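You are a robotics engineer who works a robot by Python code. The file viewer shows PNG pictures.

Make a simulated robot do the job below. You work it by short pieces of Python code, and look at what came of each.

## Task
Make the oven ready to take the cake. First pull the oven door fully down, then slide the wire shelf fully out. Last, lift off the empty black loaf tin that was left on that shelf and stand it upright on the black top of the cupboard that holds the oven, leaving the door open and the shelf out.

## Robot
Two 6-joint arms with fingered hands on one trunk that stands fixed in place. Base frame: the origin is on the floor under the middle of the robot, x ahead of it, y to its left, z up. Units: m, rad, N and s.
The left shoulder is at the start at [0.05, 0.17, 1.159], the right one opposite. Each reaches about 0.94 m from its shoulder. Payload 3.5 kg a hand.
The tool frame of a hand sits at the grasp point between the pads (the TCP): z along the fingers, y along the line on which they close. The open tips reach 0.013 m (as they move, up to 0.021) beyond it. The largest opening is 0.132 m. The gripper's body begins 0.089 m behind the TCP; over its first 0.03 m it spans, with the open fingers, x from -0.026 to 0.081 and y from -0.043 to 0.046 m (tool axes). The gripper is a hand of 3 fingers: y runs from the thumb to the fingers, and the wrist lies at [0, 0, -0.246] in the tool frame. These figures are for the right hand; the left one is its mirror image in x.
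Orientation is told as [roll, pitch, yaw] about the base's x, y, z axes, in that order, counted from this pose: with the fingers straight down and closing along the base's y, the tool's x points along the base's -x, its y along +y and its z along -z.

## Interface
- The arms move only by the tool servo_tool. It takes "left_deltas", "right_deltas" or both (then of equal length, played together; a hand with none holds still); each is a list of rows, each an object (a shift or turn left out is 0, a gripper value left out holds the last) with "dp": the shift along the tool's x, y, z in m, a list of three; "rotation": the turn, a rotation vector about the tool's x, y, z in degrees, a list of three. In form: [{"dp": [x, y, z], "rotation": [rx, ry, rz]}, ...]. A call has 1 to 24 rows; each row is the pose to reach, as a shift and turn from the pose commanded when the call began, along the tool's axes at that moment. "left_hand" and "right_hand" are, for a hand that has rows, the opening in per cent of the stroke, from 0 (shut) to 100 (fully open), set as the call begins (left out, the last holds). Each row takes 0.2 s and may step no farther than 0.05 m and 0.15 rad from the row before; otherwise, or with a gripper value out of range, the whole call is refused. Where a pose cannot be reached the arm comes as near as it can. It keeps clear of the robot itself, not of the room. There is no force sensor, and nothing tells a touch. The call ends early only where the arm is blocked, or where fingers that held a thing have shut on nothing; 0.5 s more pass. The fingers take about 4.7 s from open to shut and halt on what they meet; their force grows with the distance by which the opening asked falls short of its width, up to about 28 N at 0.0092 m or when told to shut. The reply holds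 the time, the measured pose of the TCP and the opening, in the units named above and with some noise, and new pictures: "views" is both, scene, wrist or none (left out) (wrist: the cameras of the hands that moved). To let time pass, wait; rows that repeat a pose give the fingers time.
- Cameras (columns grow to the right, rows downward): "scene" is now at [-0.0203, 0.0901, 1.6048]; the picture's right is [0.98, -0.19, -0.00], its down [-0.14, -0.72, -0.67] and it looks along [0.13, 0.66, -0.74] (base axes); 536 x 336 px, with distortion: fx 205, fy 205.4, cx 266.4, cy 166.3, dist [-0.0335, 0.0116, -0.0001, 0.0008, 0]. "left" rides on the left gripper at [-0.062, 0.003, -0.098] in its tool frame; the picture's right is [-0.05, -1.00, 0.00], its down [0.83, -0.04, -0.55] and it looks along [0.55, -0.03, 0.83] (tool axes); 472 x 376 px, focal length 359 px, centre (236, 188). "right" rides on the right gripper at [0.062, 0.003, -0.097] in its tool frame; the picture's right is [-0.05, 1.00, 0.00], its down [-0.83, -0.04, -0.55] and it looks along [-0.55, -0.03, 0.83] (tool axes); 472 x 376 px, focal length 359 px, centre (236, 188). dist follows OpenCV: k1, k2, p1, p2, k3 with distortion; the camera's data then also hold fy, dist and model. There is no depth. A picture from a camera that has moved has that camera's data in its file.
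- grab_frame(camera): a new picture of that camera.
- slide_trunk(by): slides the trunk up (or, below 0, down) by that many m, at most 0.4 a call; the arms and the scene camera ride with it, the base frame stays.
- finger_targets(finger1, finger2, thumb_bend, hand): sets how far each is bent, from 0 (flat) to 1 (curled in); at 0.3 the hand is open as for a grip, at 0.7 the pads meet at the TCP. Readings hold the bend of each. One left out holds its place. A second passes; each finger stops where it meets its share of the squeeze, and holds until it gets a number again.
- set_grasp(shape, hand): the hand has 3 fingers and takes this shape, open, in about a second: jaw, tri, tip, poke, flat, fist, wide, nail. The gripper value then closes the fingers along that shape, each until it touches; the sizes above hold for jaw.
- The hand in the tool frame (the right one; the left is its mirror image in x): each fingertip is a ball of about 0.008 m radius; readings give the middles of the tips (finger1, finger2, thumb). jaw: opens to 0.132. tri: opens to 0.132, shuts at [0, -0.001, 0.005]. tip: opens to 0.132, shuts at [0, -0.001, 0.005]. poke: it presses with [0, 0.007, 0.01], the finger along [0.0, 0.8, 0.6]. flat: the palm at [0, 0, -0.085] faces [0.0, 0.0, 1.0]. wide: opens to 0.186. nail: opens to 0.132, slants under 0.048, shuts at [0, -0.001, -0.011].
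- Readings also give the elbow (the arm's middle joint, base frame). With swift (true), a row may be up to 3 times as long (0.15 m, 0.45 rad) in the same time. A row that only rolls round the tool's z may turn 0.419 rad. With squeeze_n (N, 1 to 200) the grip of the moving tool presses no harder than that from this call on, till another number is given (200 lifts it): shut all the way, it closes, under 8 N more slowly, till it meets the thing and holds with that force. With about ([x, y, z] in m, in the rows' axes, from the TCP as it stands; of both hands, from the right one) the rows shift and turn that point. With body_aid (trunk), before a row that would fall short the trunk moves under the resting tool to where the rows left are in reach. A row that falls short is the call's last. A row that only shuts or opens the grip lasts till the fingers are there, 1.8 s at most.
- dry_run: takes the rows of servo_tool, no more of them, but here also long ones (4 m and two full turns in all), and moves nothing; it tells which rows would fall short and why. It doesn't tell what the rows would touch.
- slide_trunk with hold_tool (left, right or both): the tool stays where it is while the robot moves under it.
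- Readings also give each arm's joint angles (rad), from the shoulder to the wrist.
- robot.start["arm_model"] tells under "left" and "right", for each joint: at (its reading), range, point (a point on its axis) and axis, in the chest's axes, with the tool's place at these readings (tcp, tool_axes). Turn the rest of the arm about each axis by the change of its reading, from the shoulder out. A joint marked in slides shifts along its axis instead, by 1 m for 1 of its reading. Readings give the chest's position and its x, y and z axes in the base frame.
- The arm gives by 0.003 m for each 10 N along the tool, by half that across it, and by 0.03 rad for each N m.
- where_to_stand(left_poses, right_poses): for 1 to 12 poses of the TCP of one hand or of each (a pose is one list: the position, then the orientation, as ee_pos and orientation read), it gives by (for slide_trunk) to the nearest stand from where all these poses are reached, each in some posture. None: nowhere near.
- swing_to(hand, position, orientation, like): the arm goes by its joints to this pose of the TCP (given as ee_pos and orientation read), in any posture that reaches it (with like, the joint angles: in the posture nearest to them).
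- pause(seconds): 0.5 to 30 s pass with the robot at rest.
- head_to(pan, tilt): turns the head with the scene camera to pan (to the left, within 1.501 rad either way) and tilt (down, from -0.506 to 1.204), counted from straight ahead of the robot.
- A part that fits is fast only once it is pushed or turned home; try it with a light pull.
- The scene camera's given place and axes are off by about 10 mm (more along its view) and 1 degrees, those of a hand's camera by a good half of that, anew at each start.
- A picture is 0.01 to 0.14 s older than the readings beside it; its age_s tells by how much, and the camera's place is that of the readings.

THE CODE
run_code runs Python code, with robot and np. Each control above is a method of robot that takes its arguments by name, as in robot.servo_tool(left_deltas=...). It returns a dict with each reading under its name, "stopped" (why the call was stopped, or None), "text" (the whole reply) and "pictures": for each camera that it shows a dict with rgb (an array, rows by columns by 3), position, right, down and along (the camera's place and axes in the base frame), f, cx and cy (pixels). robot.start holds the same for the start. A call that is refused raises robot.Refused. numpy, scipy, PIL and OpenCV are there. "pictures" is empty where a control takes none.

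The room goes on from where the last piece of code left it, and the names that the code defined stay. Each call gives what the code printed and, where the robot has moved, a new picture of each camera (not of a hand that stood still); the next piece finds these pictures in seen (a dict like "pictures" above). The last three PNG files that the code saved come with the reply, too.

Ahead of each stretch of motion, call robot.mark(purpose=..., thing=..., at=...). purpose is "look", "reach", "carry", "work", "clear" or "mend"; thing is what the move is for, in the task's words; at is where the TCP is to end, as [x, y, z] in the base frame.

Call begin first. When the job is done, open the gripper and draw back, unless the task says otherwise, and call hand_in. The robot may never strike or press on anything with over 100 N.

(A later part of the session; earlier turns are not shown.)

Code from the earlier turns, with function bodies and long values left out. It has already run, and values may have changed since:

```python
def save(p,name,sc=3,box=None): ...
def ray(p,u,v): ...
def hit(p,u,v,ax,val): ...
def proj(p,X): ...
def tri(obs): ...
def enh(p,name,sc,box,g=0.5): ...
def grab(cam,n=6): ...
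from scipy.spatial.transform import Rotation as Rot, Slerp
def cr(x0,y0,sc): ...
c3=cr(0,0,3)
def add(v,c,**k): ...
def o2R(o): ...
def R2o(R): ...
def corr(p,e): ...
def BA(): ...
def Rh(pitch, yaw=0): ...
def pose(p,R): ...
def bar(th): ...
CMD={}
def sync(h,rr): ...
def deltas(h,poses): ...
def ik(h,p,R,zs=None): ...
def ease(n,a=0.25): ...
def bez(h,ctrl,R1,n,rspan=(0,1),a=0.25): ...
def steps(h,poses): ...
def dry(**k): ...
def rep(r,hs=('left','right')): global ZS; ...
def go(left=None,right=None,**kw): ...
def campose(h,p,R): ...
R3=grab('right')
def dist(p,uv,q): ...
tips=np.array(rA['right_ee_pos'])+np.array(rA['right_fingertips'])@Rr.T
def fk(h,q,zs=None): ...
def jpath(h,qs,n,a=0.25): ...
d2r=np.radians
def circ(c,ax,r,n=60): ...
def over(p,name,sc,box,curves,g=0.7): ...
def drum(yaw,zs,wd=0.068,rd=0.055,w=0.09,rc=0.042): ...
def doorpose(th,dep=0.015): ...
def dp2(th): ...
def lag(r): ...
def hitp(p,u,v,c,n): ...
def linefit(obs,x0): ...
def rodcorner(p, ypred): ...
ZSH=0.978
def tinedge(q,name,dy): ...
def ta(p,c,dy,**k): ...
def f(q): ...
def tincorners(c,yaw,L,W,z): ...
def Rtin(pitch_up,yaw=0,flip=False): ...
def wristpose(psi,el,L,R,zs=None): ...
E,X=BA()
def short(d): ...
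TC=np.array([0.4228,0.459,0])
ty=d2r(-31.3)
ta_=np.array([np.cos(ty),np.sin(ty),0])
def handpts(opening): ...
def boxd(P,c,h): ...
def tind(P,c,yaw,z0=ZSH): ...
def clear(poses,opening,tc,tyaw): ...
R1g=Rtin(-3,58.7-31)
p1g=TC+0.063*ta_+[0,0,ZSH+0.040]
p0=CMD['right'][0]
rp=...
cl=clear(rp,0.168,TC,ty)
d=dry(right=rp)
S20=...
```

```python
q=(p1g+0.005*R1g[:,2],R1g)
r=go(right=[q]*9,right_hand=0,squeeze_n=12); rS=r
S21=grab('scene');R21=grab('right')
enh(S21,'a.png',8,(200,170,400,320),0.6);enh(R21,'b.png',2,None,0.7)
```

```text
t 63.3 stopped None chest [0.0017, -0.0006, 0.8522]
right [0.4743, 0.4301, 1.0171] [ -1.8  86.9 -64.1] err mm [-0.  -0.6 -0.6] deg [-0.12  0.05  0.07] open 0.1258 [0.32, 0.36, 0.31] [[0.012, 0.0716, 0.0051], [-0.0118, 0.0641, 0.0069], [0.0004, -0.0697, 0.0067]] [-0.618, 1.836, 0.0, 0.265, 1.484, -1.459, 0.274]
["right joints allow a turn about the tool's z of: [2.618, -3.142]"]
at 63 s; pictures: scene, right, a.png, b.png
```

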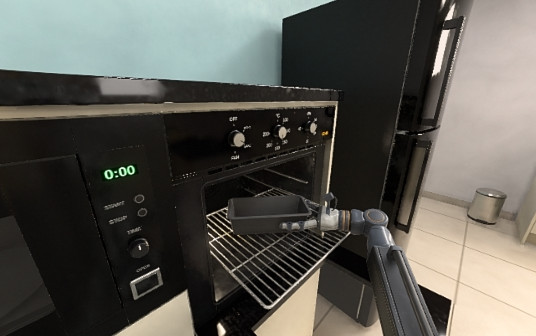

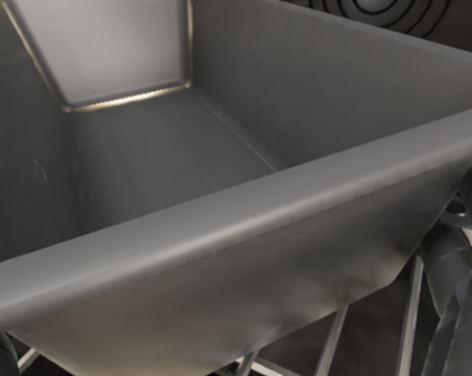

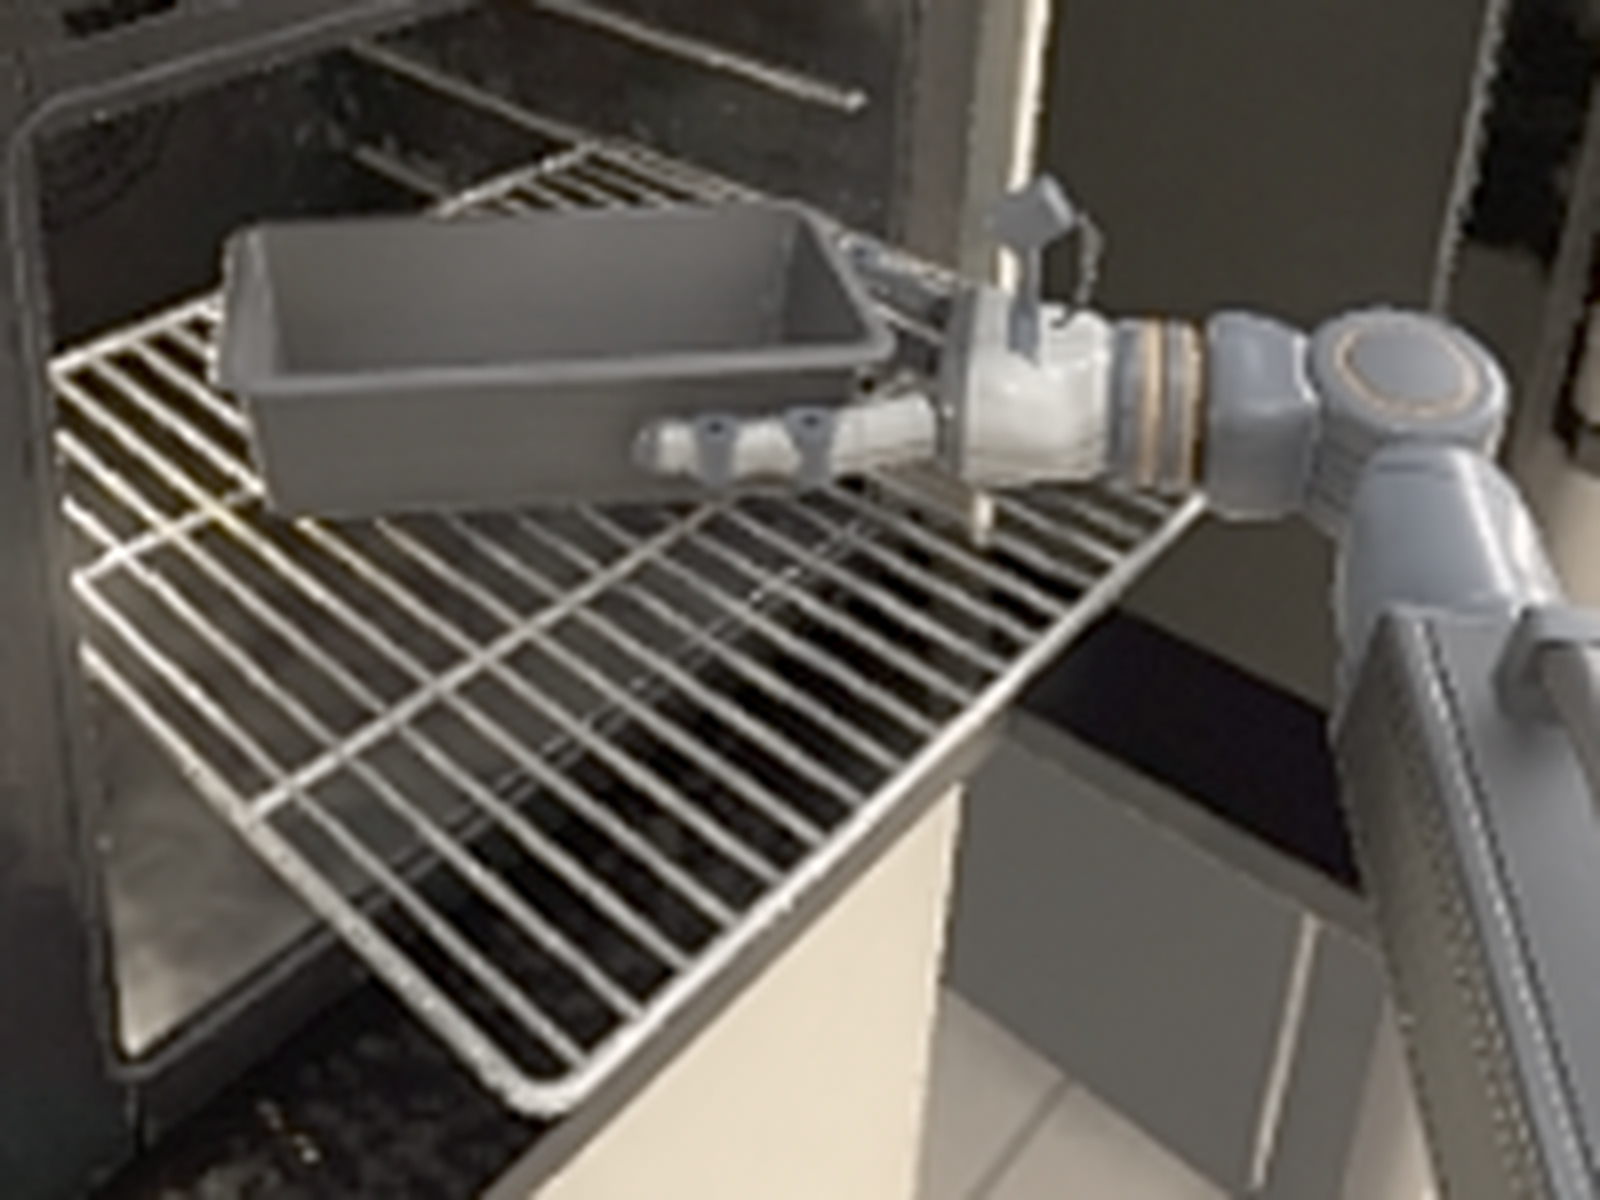

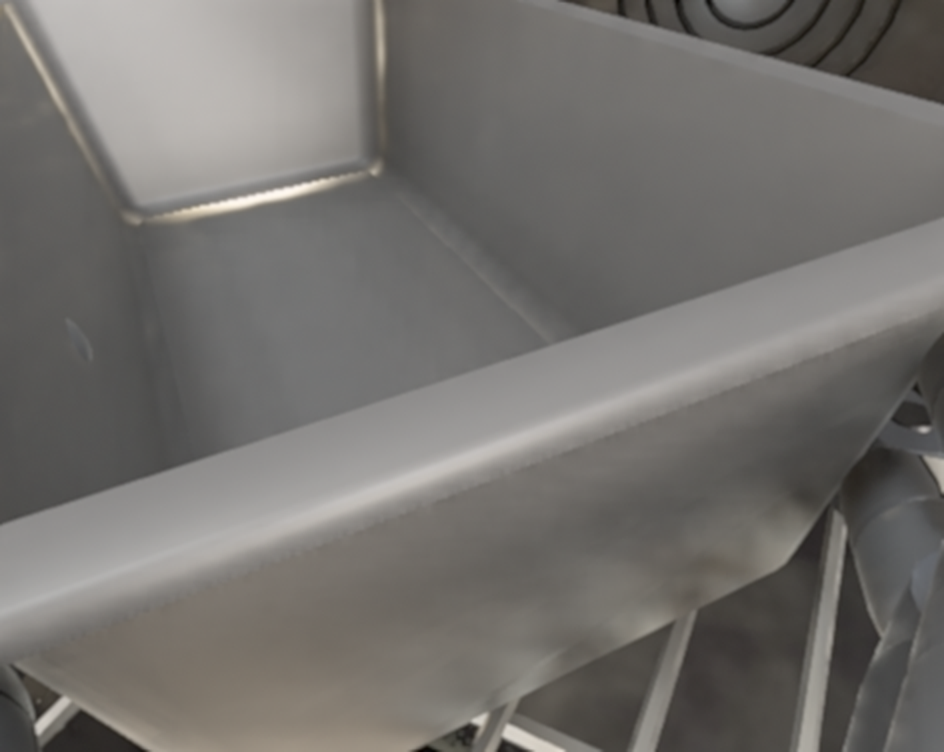

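```python
c21=cr(200,170,8); s21=corr(S21,E['scene'])
def tinpose(p,c,uvs,z=ZSH+0.072):
    Q=np.array([hit(p,*c(*uv),2,z) for uv in uvs]) # nearL, nearR, farR, farL
    a=(Q[1]-Q[0])+(Q[2]-Q[3]); print(Q[:,:2].tolist(),np.linalg.norm(a)/2); return Q.mean(0)*[1,1,0],np.arctan2(a[1],a[0])
print(tinpose(corr(S20,E['scene']),c21,[(258,424),(928,346),(808,196),(232,250)]))
TC2,ty2=tinpose(s21,c21,[(222,394),(898,354),(797,201),(228,226)]); print(TC2,np.degrees(ty2))
# goal: axis heading 100 deg, end wall 1 cm outside the rod
ty3=d2r(-80); a3=np.array([np.cos(ty3),np.sin(ty3),0]); TC3=np.array([0.46,0.268,0])-0.112*a3
Q=Rot.from_euler('z',ty3-ty2); pc,Rc=CMD['right']
p3=TC3+Q.apply(pc-TC2)+[0,0,0.002]; R3_=Q.as_matrix()@Rc
rp=bez('right',[p3],R3_,12,a=0.3)
print(p3,clear(rp,0.126,TC3,ty3)[:,4:]); d=dry(right=rp)
if 'every row' in d['text']:
    robot.mark(purpose="carry",thing="loaf tin",at=[float(x) for x in p3])
    r=go(right=rp); rT=r
    S22=grab('scene');R22=grab('right')
    enh(S22,'a.png',8,(200,170,400,320),0.6);enh(R22,'b.png',2,None,0.7)
```

```text
[[0.2829530630652976, 0.4690076702926713], [0.48804132516531734, 0.34154051350500547], [0.5568514195121568, 0.4476437928185334], [0.3469230984162992, 0.5787411697665369]] 0.24448639145846374
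(array([0.4187, 0.4592, 0.    ]), np.float64(-0.5571757937218157))
[[0.2844208107563077, 0.49250052535920585], [0.4754790099019279, 0.3459001040719024], [0.5494017328944674, 0.4478361689849134], [0.3578079144396154, 0.5976828724048734]] 0.24202451545293702
[0.4168 0.471  0.    ] -37.76556218972638
[0.4561 0.3098 1.0197] [[ 0.0131  0.68   35.344  15.125  82.745 ]
 [ 0.0154  0.667  35.085  15.426  81.006 ]
 [ 0.0156  0.647  34.696  15.95   78.089 ]
 [ 0.0158  0.619  34.257  16.713  74.056 ]
 [ 0.016   0.59   33.926  17.576  69.762 ]
 [ 0.0163  0.562  33.746  18.504  65.421 ]
 [ 0.0177  0.535  33.737  19.497  61.045 ]
 [ 0.0198  0.51   33.918  20.555  56.658 ]
 [ 0.02    0.486  34.287  21.616  52.518 ]
 [ 0.0204  0.47   34.688  22.423  49.538 ]
 [ 0.021   0.461  34.985  22.919  47.782 ]
 [ 0.021   0.458  35.093  23.085  47.206 ]]
right steps (np.float64(0.0146), 0.0878) ik [ 0.458 35.093 23.085 47.206]
every row is in reach
right fingertips at the last pose, as now bent (base frame): [[0.527, 0.297, 1.032], [0.52, 0.299, 1.008], [0.391, 0.333, 1.02]]
t 66.2 stopped None chest [0.0015, -0.0007, 0.8522]
right [0.4559, 0.3106, 1.0212] [   0.5   87.  -104. ] err mm [-0.2  0.8  1.5] deg [-0.03 -0.02  0.03] open 0.1166 [0.33, 0.38, 0.35] [[0.0118, 0.0692, 0.0059], [-0.0121, 0.0601, 0.0059], [-0.0001, -0.066, 0.0046]] [-0.613, 1.979, 0.0, 0.038, 1.073, -0.826, 0.63]
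["right joints allow a turn about the tool's z of: [2.269, -3.665]"]
at 66 s; pictures: scene, right, a.png, b.png
```

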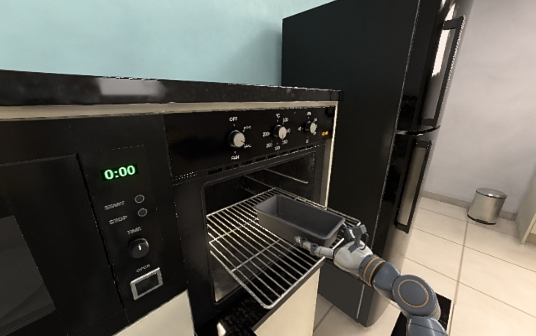

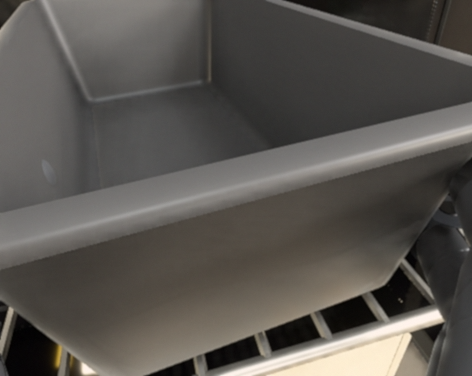

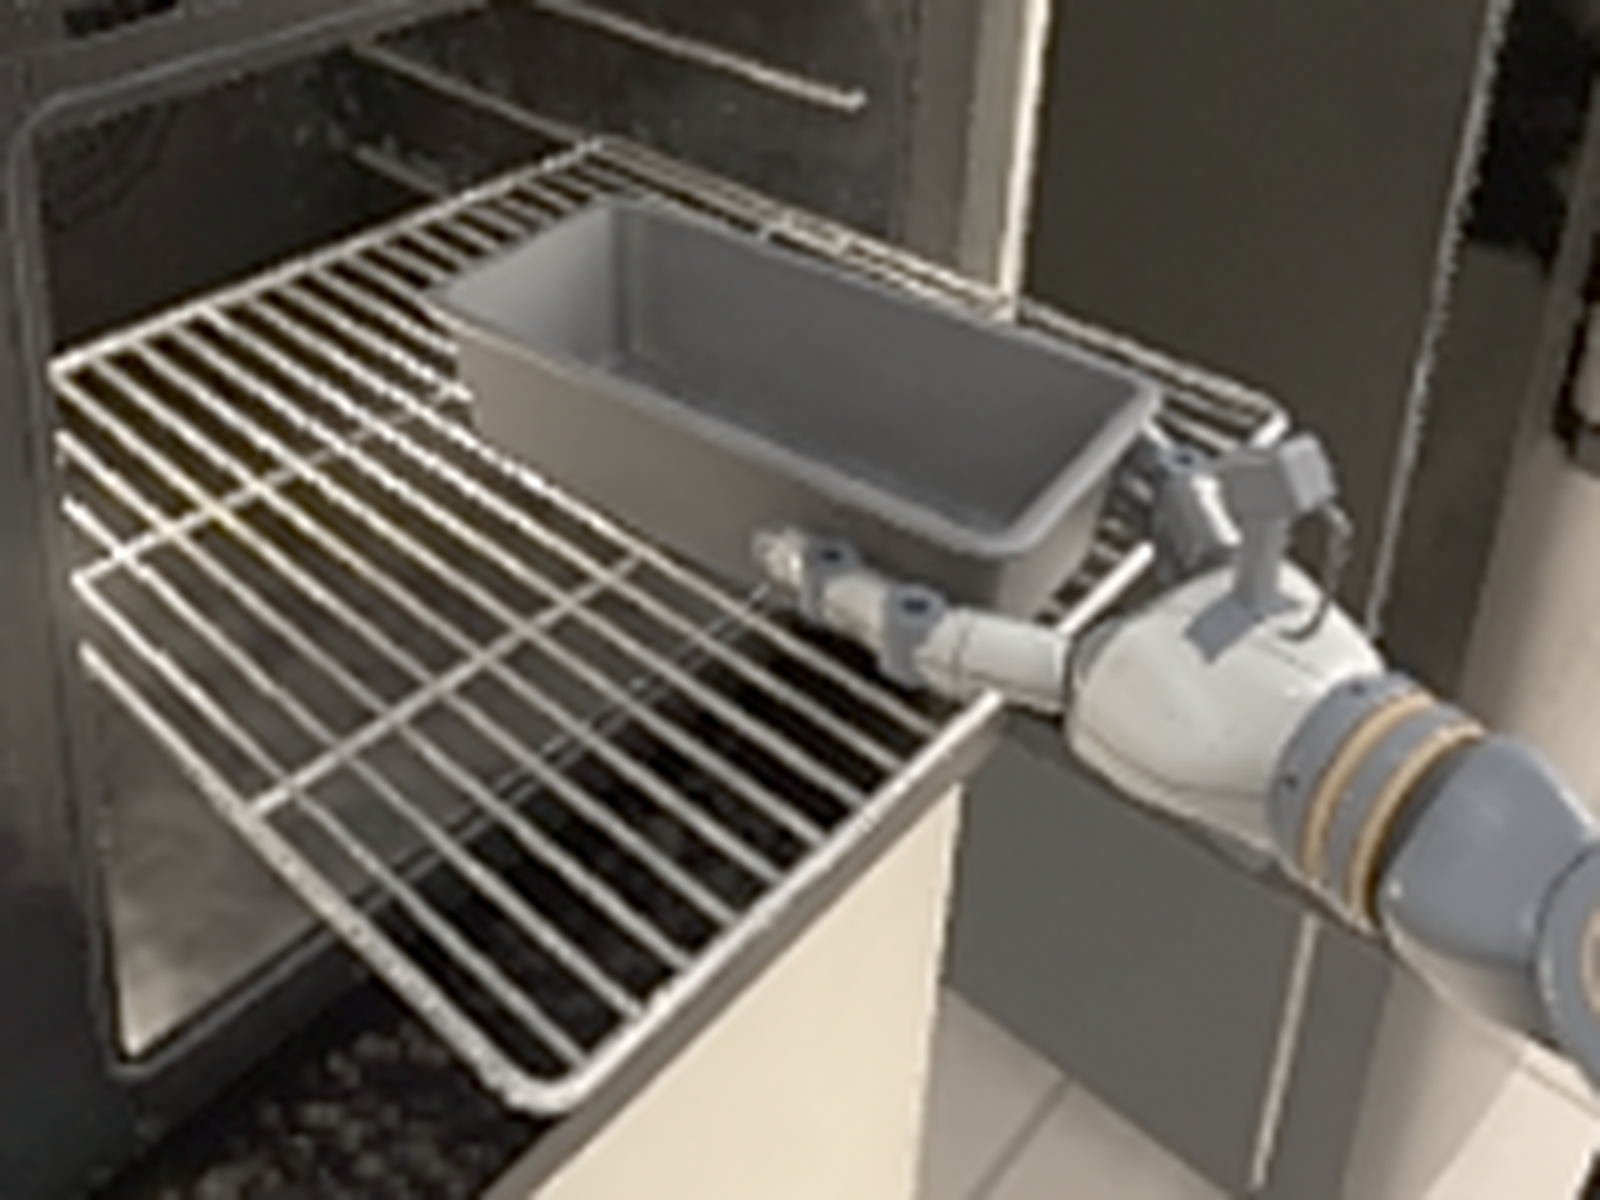

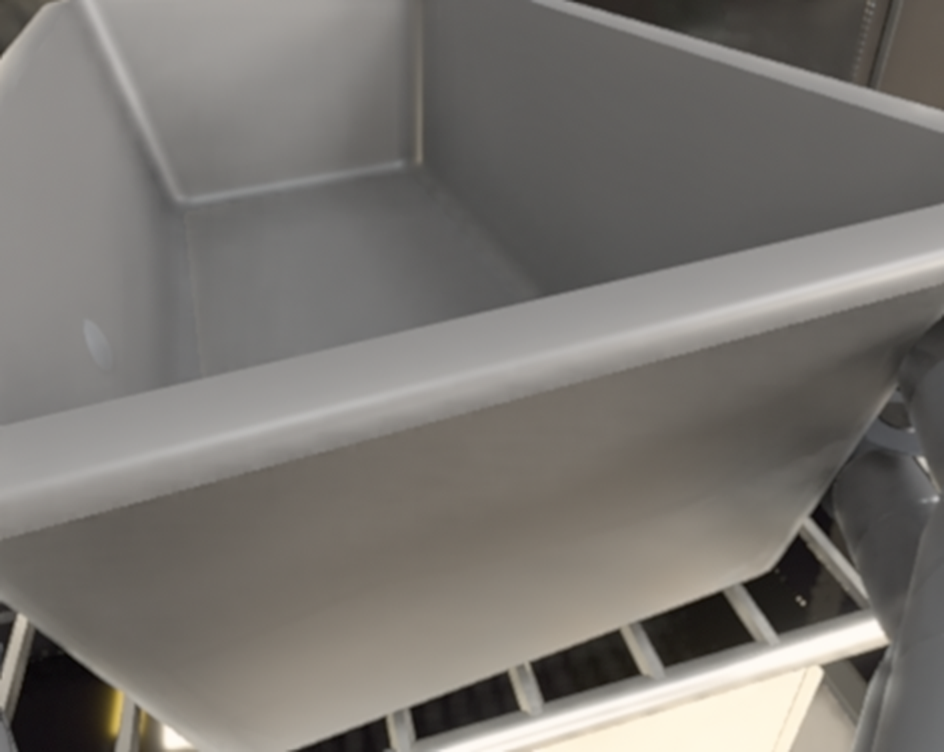

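```python
s22=corr(S22,E['scene'])
TC4,ty4=tinpose(s22,c21,[(420,295),(1003,560),(1165,385),(625,192)]); print(TC4,np.degrees(ty4),'rod',rodcorner(S22,0.27))
# refine the right camera's mount from its own fingertips (picture R3) and fit the tin in the hand picture
for e in (E['right'],np.r_[E['right'][:3],0,0,0],np.r_[E['right'][:3],0.0,-0.003,0.001]):
    r3=corr(R3,e); print(((proj(r3,tips)+.5)*3).round().tolist())
    r22=corr(R22,e); c2=cr(0,0,2)
    print(' base',[hit(r22,*c2(*uv),2,ZSH+0.002)[:2] for uv in[(330,738),(760,578)]],'rim in',[hit(r22,*c2(*uv),2,ZSH+0.072)[:2] for uv in[(20,423),(920,212)]],'rod',[hit(r22,*c2(*uv),2,0.9755)[:2] for uv in[(500,738),(860,637)]],'side',[hit(r22,*c2(*uv),2,ZSH+0.072)[:2] for uv in[(550,5),(930,126)]])
```

```text
[[0.378606851707611, 0.49810231201115207], [0.4008338324800378, 0.2583947126595609], [0.525619217498841, 0.2688140200346767], [0.5021884053416985, 0.5055165591867661]] 0.2392964971140904
[0.4518 0.3827 0.    ] -84.5256547502479 rod 0.27
[[979.0, 360.0], [966.0, 557.0], [380.0, 501.0]]
 base [array([0.4257, 0.2773]), array([0.5   , 0.2834])] rim in [array([0.4133, 0.2694]), array([0.4991, 0.2759])] rod [array([0.4499, 0.2723]), array([0.5114, 0.271 ])] side [array([0.506 , 0.4054]), array([0.5195, 0.2972])]
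[[979.0, 399.0], [966.0, 584.0], [408.0, 532.0]]
 base [array([0.4233, 0.2783]), array([0.5017, 0.2847])] rim in [array([0.4075, 0.2757]), array([0.5082, 0.2834])] rod [array([0.4488, 0.2729]), array([0.5136, 0.2715])] side [array([0.5163, 0.4355]), array([0.5321, 0.3084])]
[[982.0, 427.0], [969.0, 610.0], [406.0, 559.0]]
 base [array([0.4238, 0.2818]), array([0.5036, 0.2883])] rim in [array([0.4069, 0.2809]), array([0.5123, 0.2889])] rod [array([0.4498, 0.2763]), array([0.5156, 0.2749])] side [array([0.5207, 0.448 ]), array([0.5373, 0.3151])]
at 66 s; pictures: none, as the robot has not moved
```

```python
E['right']=np.r_[E['right'][:3],0.003,0,0]
ty4=d2r(-85.2); a4=np.array([np.cos(ty4),np.sin(ty4),0]); TC4=np.array([0.4655,0.280,0])-0.107*a4
Rg2=Rtin(16,4.8); pg2=TC4+(0.1124-0.022)*a4+[0,0,ZSH+0.043]
pc,Rc=CMD['right']
rp=bez('right',[pg2],Rg2,7,a=0.35); rp=[(pc-[0,0,0.001],Rc),(pc-[0,0,0.002],Rc)]+rp
print(pg2,clear(rp,0.14,TC4,ty4)[:,3:]); d=dry(right=rp)
if 'every row' in d['text']:
    robot.mark(purpose="reach",thing="loaf tin",at=[float(x) for x in pg2])
    r=go(right=rp,right_hand=74); rU=r
    S23=grab('scene');R23=grab('right')
    enh(S23,'a.png',8,(200,170,400,320),0.6)
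    over(corr(R23,E['right']),'b.png',3,None,[tincorners(TC4,ty4,0.25,0.129,ZSH+0.072),tincorners(TC4,ty4,0.214,0.093,ZSH)],0.7)
```

```text
[0.4641 0.2965 1.021 ] [[ 0.0011  0.0201  0.457  35.093  22.97   47.152 ]
 [ 0.0012  0.0191  0.457  35.093  22.854  47.098 ]
 [ 0.0016  0.0209  0.458  34.603  22.561  47.603 ]
 [ 0.0036  0.0194  0.461  33.23   20.97   49.1   ]
 [ 0.0067  0.017   0.468  31.379  18.447  52.25  ]
 [ 0.0097  0.0136  0.478  29.834  15.844  56.333 ]
 [ 0.0111  0.0106  0.49   28.712  13.438  60.759 ]
 [ 0.0113  0.009   0.499  28.171  11.973  63.751 ]
 [ 0.0113  0.0086  0.502  28.02   11.499  64.765 ]]
right steps (np.float64(0.0034), 0.1037) ik [ 0.502 28.02  11.499 64.765]
every row is in reach
right fingertips at the last pose, as now bent (base frame): [[0.533, 0.304, 1.035], [0.523, 0.31, 1.011], [0.398, 0.295, 1.023]]
t 68.5 stopped None chest [0.0016, -0.0008, 0.8522]
right [0.4649, 0.2956, 1.0217] [-178.8   73.9   95.7] err mm [ 0.8 -0.9  0.7] deg [ 0.06  0.33 -0.25] open 0.1349 [0.28, 0.28, 0.28] [[0.0118, 0.0767, 0.0041], [-0.0119, 0.0773, 0.004], [-0.0004, -0.0781, 0.0023]] [-0.487, 1.775, 0.0, 0.082, 1.787, -1.127, 0.103]
["right joints allow a turn about the tool's z of: [2.793, -2.967]"]
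at 68 s; pictures: scene, right, a.png, b.png
```

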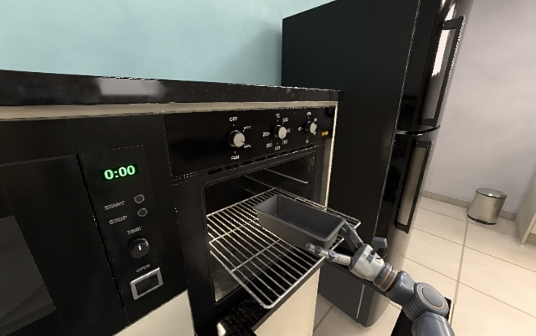

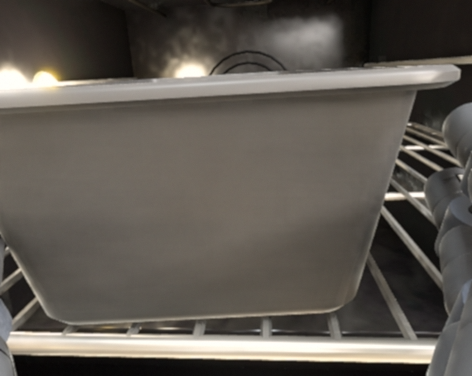

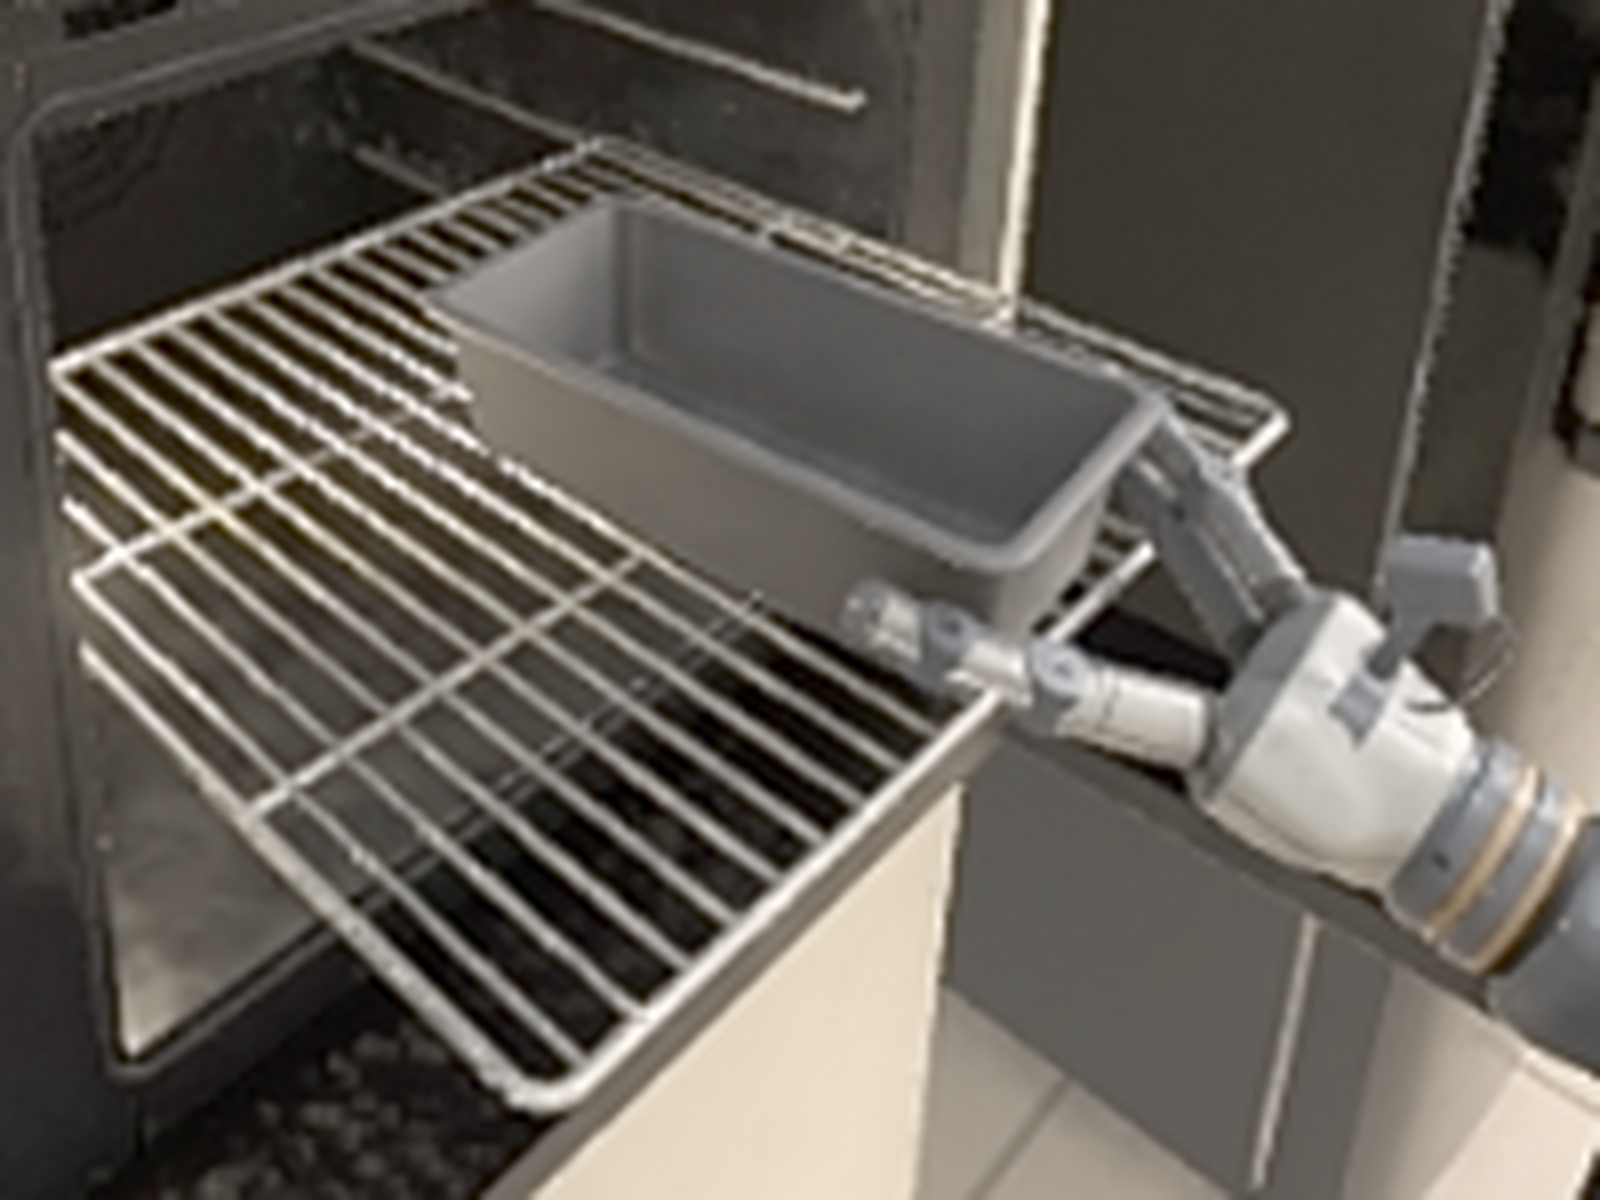

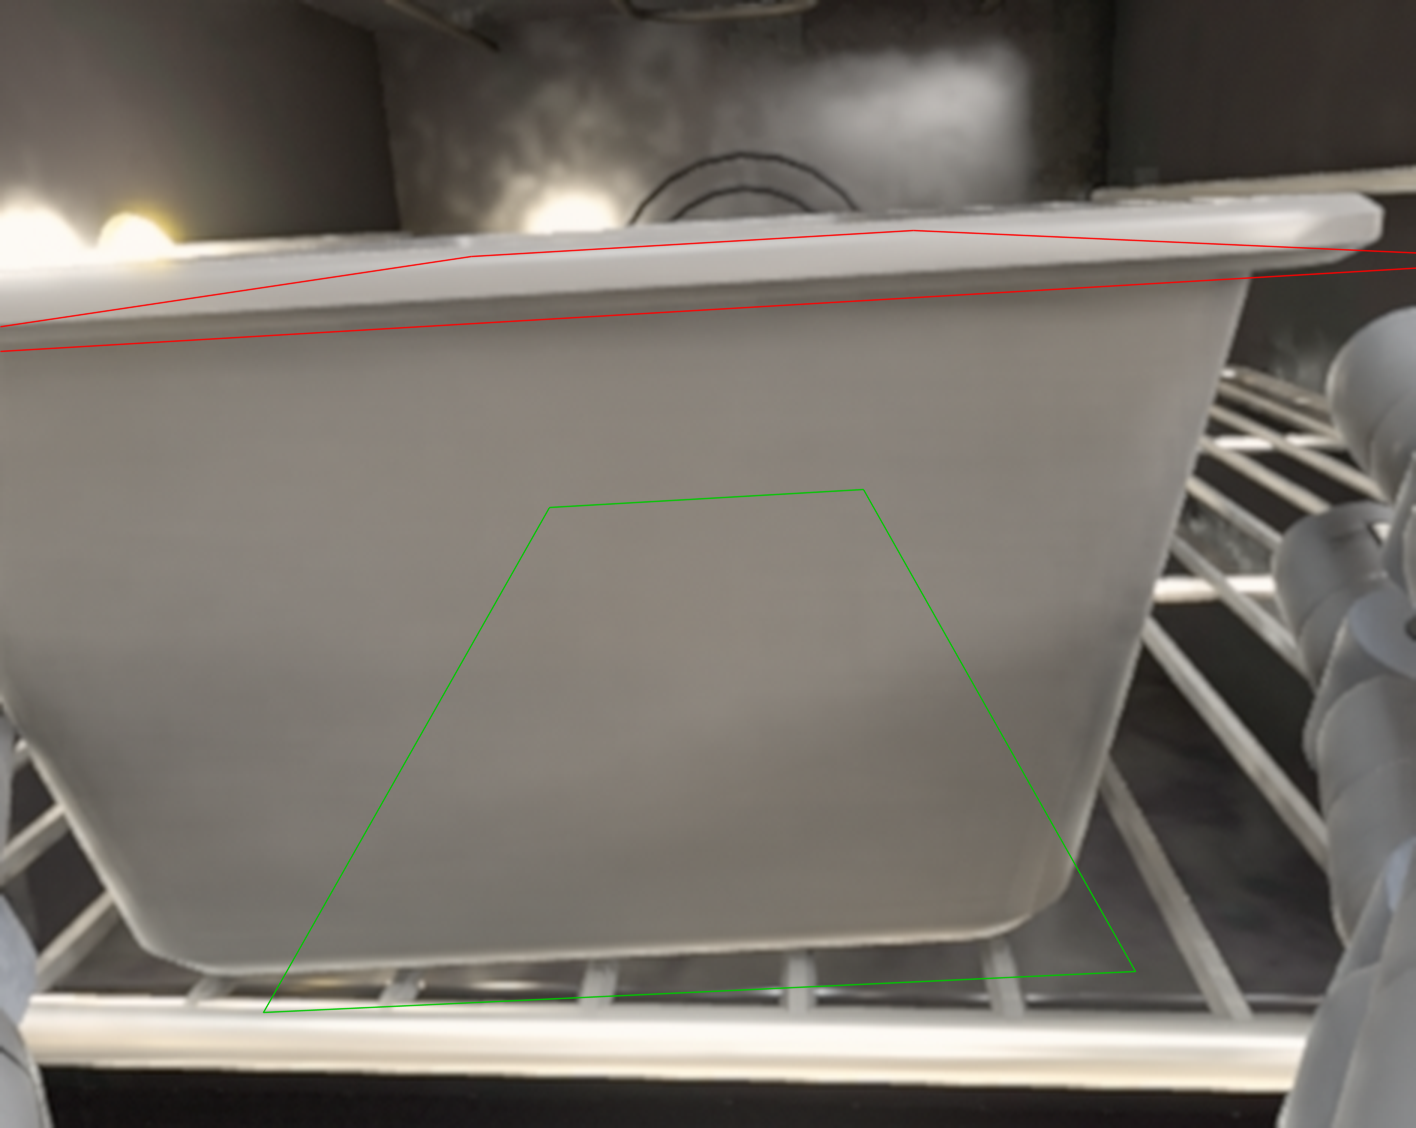

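```python
r23=corr(R23,E['right'])
print(hit(r23,*c3(700,1043),2,0.9755),hit(r23,*c3(700,1043),1,0.2725),hit(r23,*c3(600,957),2,ZSH+0.002),[hit(r23,*c3(*uv),1,0.285) for uv in[(140,940),(1072,880)]],hit(r23,*c3(660,228),1,0.268))
q=(pg2-0.008*Rg2[:,1]+[0,0.002,0.001],Rg2)
r=go(right=bez('right',[q[0]],Rg2,2)+[q]*6,right_hand=0,squeeze_n=18); rV=r
S24=grab('scene');R24=grab('right')
enh(S24,'a.png',8,(200,170,400,320),0.6);enh(R24,'b.png',2,None,0.7)
```

```text
[0.4662 0.2752 0.9755] [0.4666 0.2725 0.978 ] [0.4548 0.2829 0.98  ] [array([0.4002, 0.285 , 0.9802]), array([0.5051, 0.285 , 0.9883])] [0.4688 0.268  1.0556]
t 70.4 stopped None chest [0.0016, -0.0008, 0.8522]
right [0.4568, 0.2974, 1.0218] [-178.8   73.9   95.7] err mm [ 0.7 -0.5 -0.2] deg [ 0.06  0.33 -0.25] open 0.1031 [0.39, 0.4, 0.38] [[0.012, 0.0599, 0.0053], [-0.0123, 0.0567, 0.0049], [0.0, -0.0608, 0.0052]] [-0.497, 1.778, 0.0, 0.075, 1.782, -1.117, 0.105]
["right joints allow a turn about the tool's z of: [2.793, -2.967]"]
at 70 s; pictures: scene, right, a.png, b.png
```

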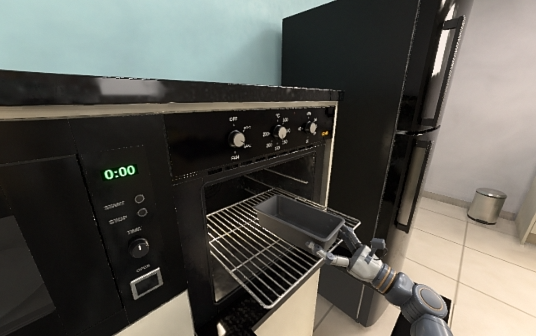

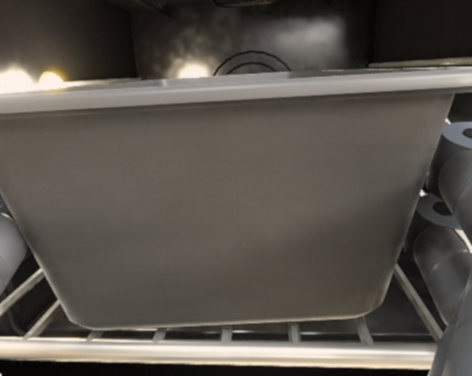

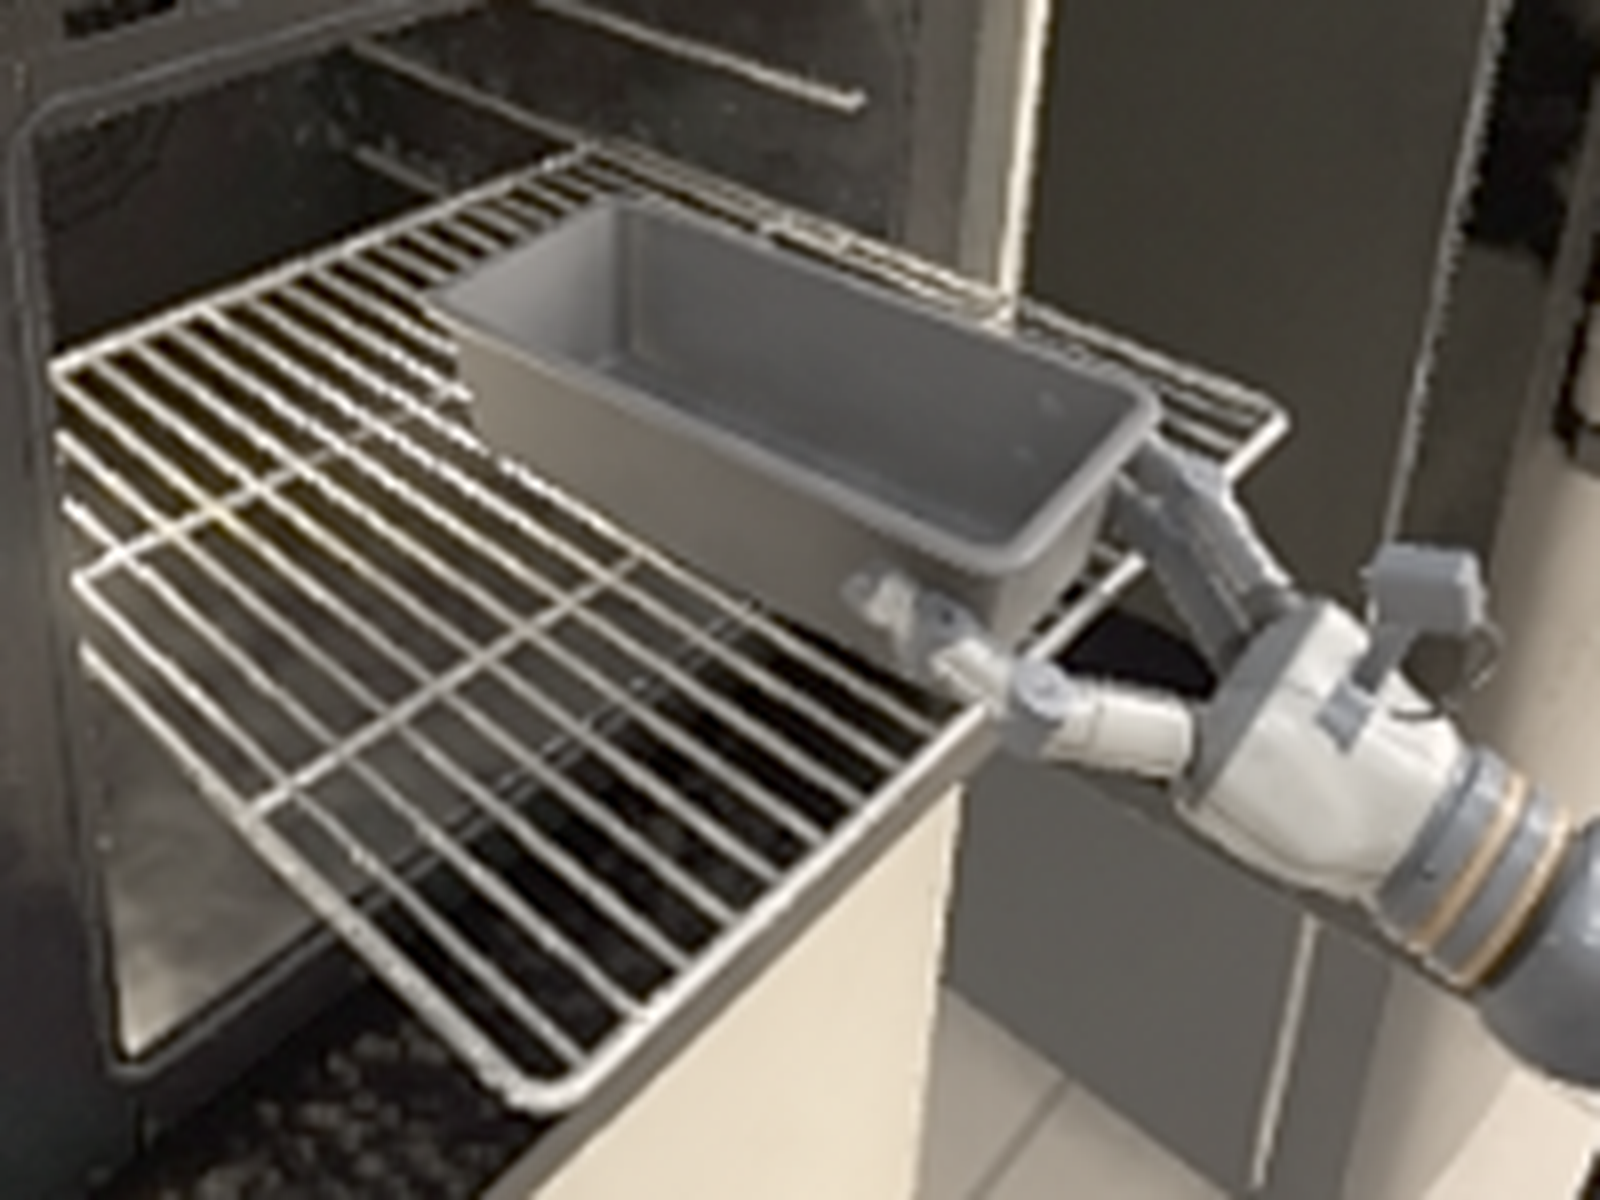

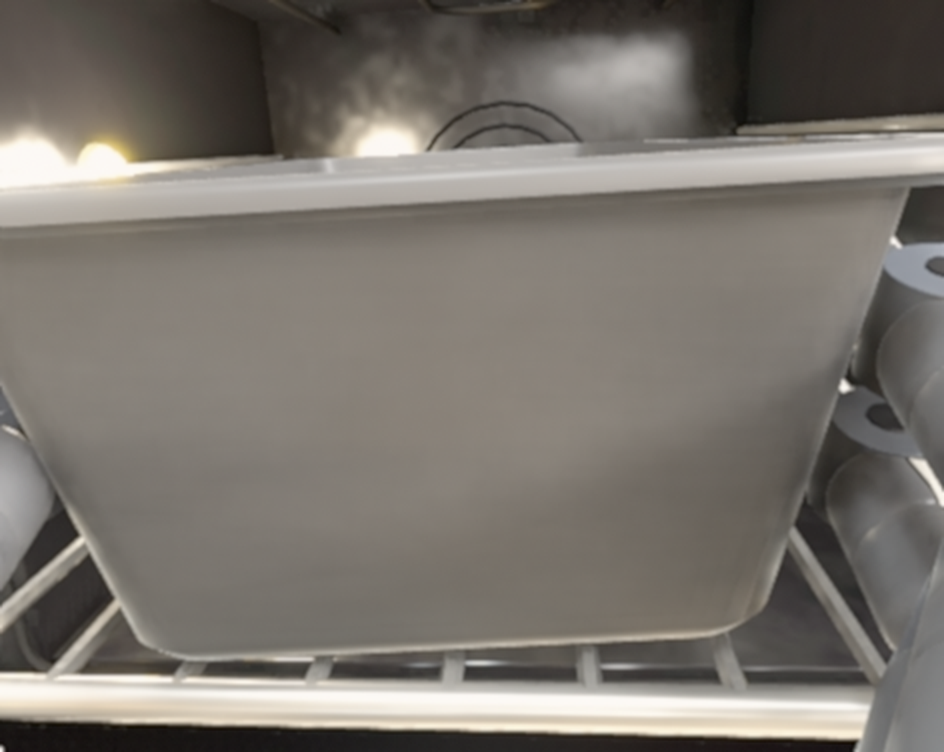

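```python
robot.mark(purpose="carry",thing="loaf tin",at=[0.30,0.48,1.44])
pc,Rc=CMD['right']
r=go(right=bez('right',[pc+[0,0,0.02],pc+[0.002,-0.025,0.027]],Rc,5,a=0.35)); rW=r
S25=grab('scene');R25=grab('right')
enh(S25,'a.png',8,(200,170,400,320),0.6);enh(R25,'b.png',2,None,0.7)
```

```text
t 71.9 stopped None chest [0.0017, -0.0007, 0.8522]
right [0.4581, 0.2717, 1.051] [-178.6   74.3   95.9] err mm [-0.  -1.2  2. ] deg [-0.29  0.36 -0.24] open 0.1021 [0.39, 0.4, 0.39] [[0.012, 0.0599, 0.0053], [-0.0123, 0.0567, 0.0049], [0.0, -0.0608, 0.0052]] [-0.45, 1.841, 0.0, 0.072, 1.754, -1.148, 0.185]
["right joints allow a turn about the tool's z of: [2.793, -3.142]"]
at 72 s; pictures: scene, right, a.png, b.png
```

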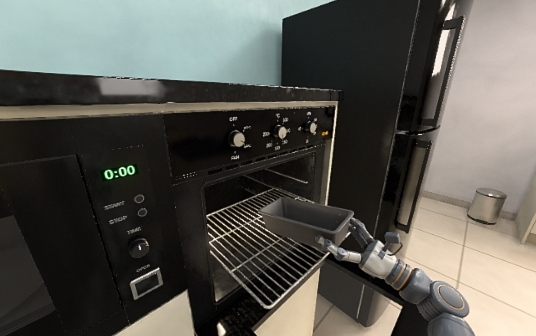

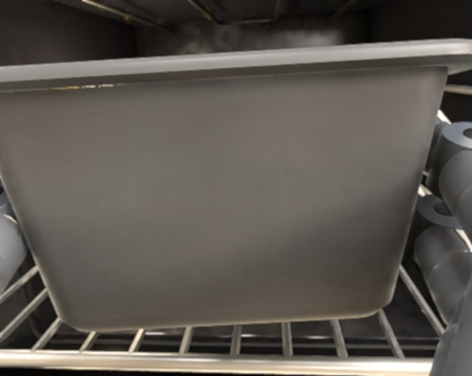

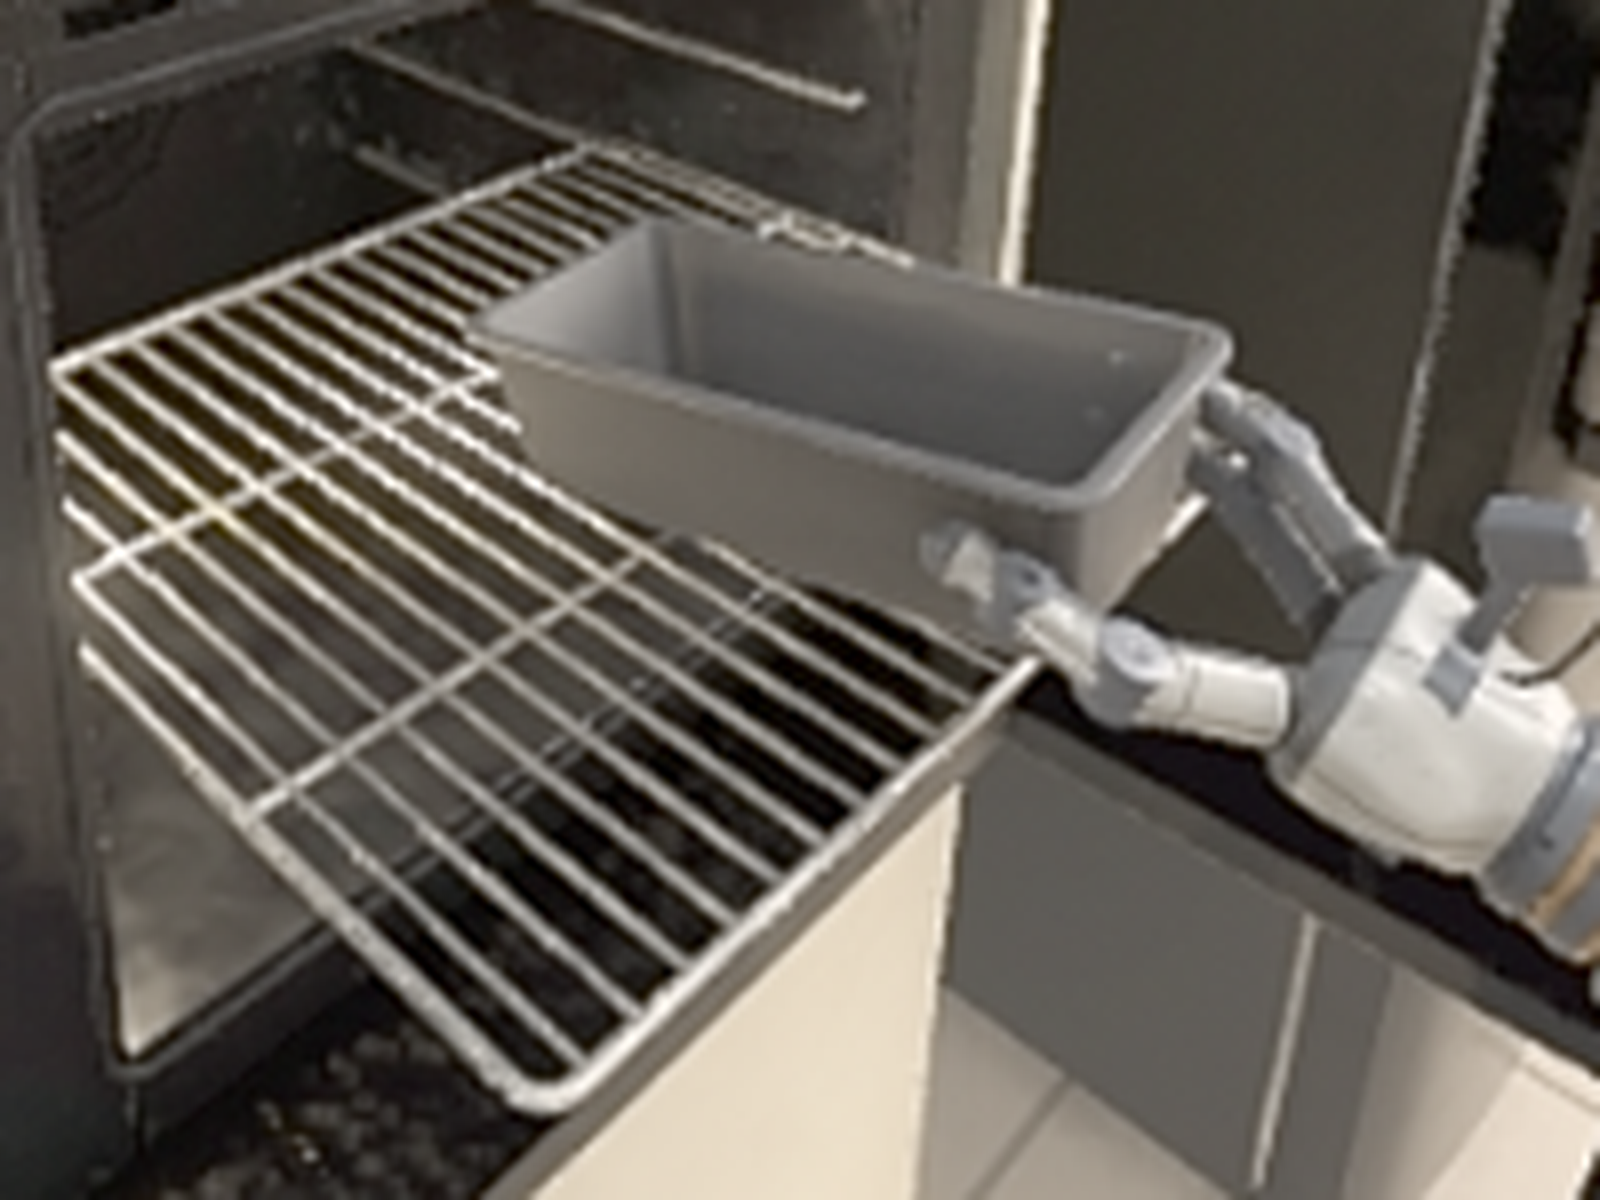

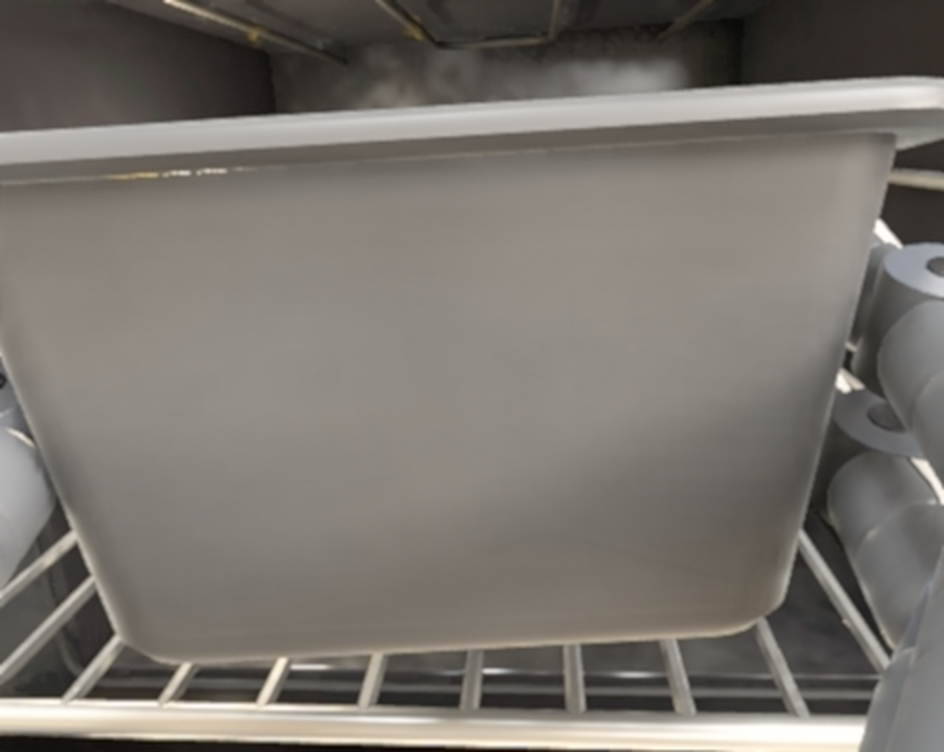

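```python
pc,Rc=CMD['right']; pd_=np.array([0.4607,0.2425,1.0212])
robot.mark(purpose="mend",thing="loaf tin",at=[float(x) for x in pd_])
r=go(right=bez('right',[pd_+[0,0,0.022],pd_],Rc,6,a=0.35))
r=go(right=[CMD['right']]*3,right_hand=70); rX=r
S26=grab('scene');R26=grab('right')
enh(S26,'a.png',8,(220,180,420,330),0.6);enh(R26,'b.png',3,None,0.7)
print('rod',rodcorner(S26,0.27))
```

```text
t 73.4 stopped None chest [0.0016, -0.0009, 0.8522]
right [0.4613, 0.2423, 1.0224] [-178.9   73.8   95.7] err mm [ 0.6 -0.2  1.2] deg [ 0.17  0.33 -0.14] open 0.102 [0.39, 0.4, 0.39] [[0.012, 0.0599, 0.0054], [-0.0123, 0.0567, 0.0049], [0.0, -0.0608, 0.0052]] [-0.389, 1.787, 0.0, 0.056, 1.796, -1.218, 0.136]
["right joints allow a turn about the tool's z of: [2.793, -3.142]"]
t 75.2 stopped None chest [0.0015, -0.0008, 0.8522]
right [0.4611, 0.2428, 1.0223] [-178.8   74.    95.8] err mm [0.4 0.3 1.1] deg [ 0.    0.33 -0.14] open 0.1307 [0.3, 0.3, 0.3] [[0.0123, 0.073, 0.0055], [-0.0117, 0.0734, 0.0047], [0.0004, -0.0745, 0.0038]] [-0.389, 1.789, 0.0, 0.056, 1.792, -1.218, 0.14]
["right joints allow a turn about the tool's z of: [2.793, -3.142]"]
rod 0.27
at 75 s; pictures: scene, right, a.png, b.png
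```

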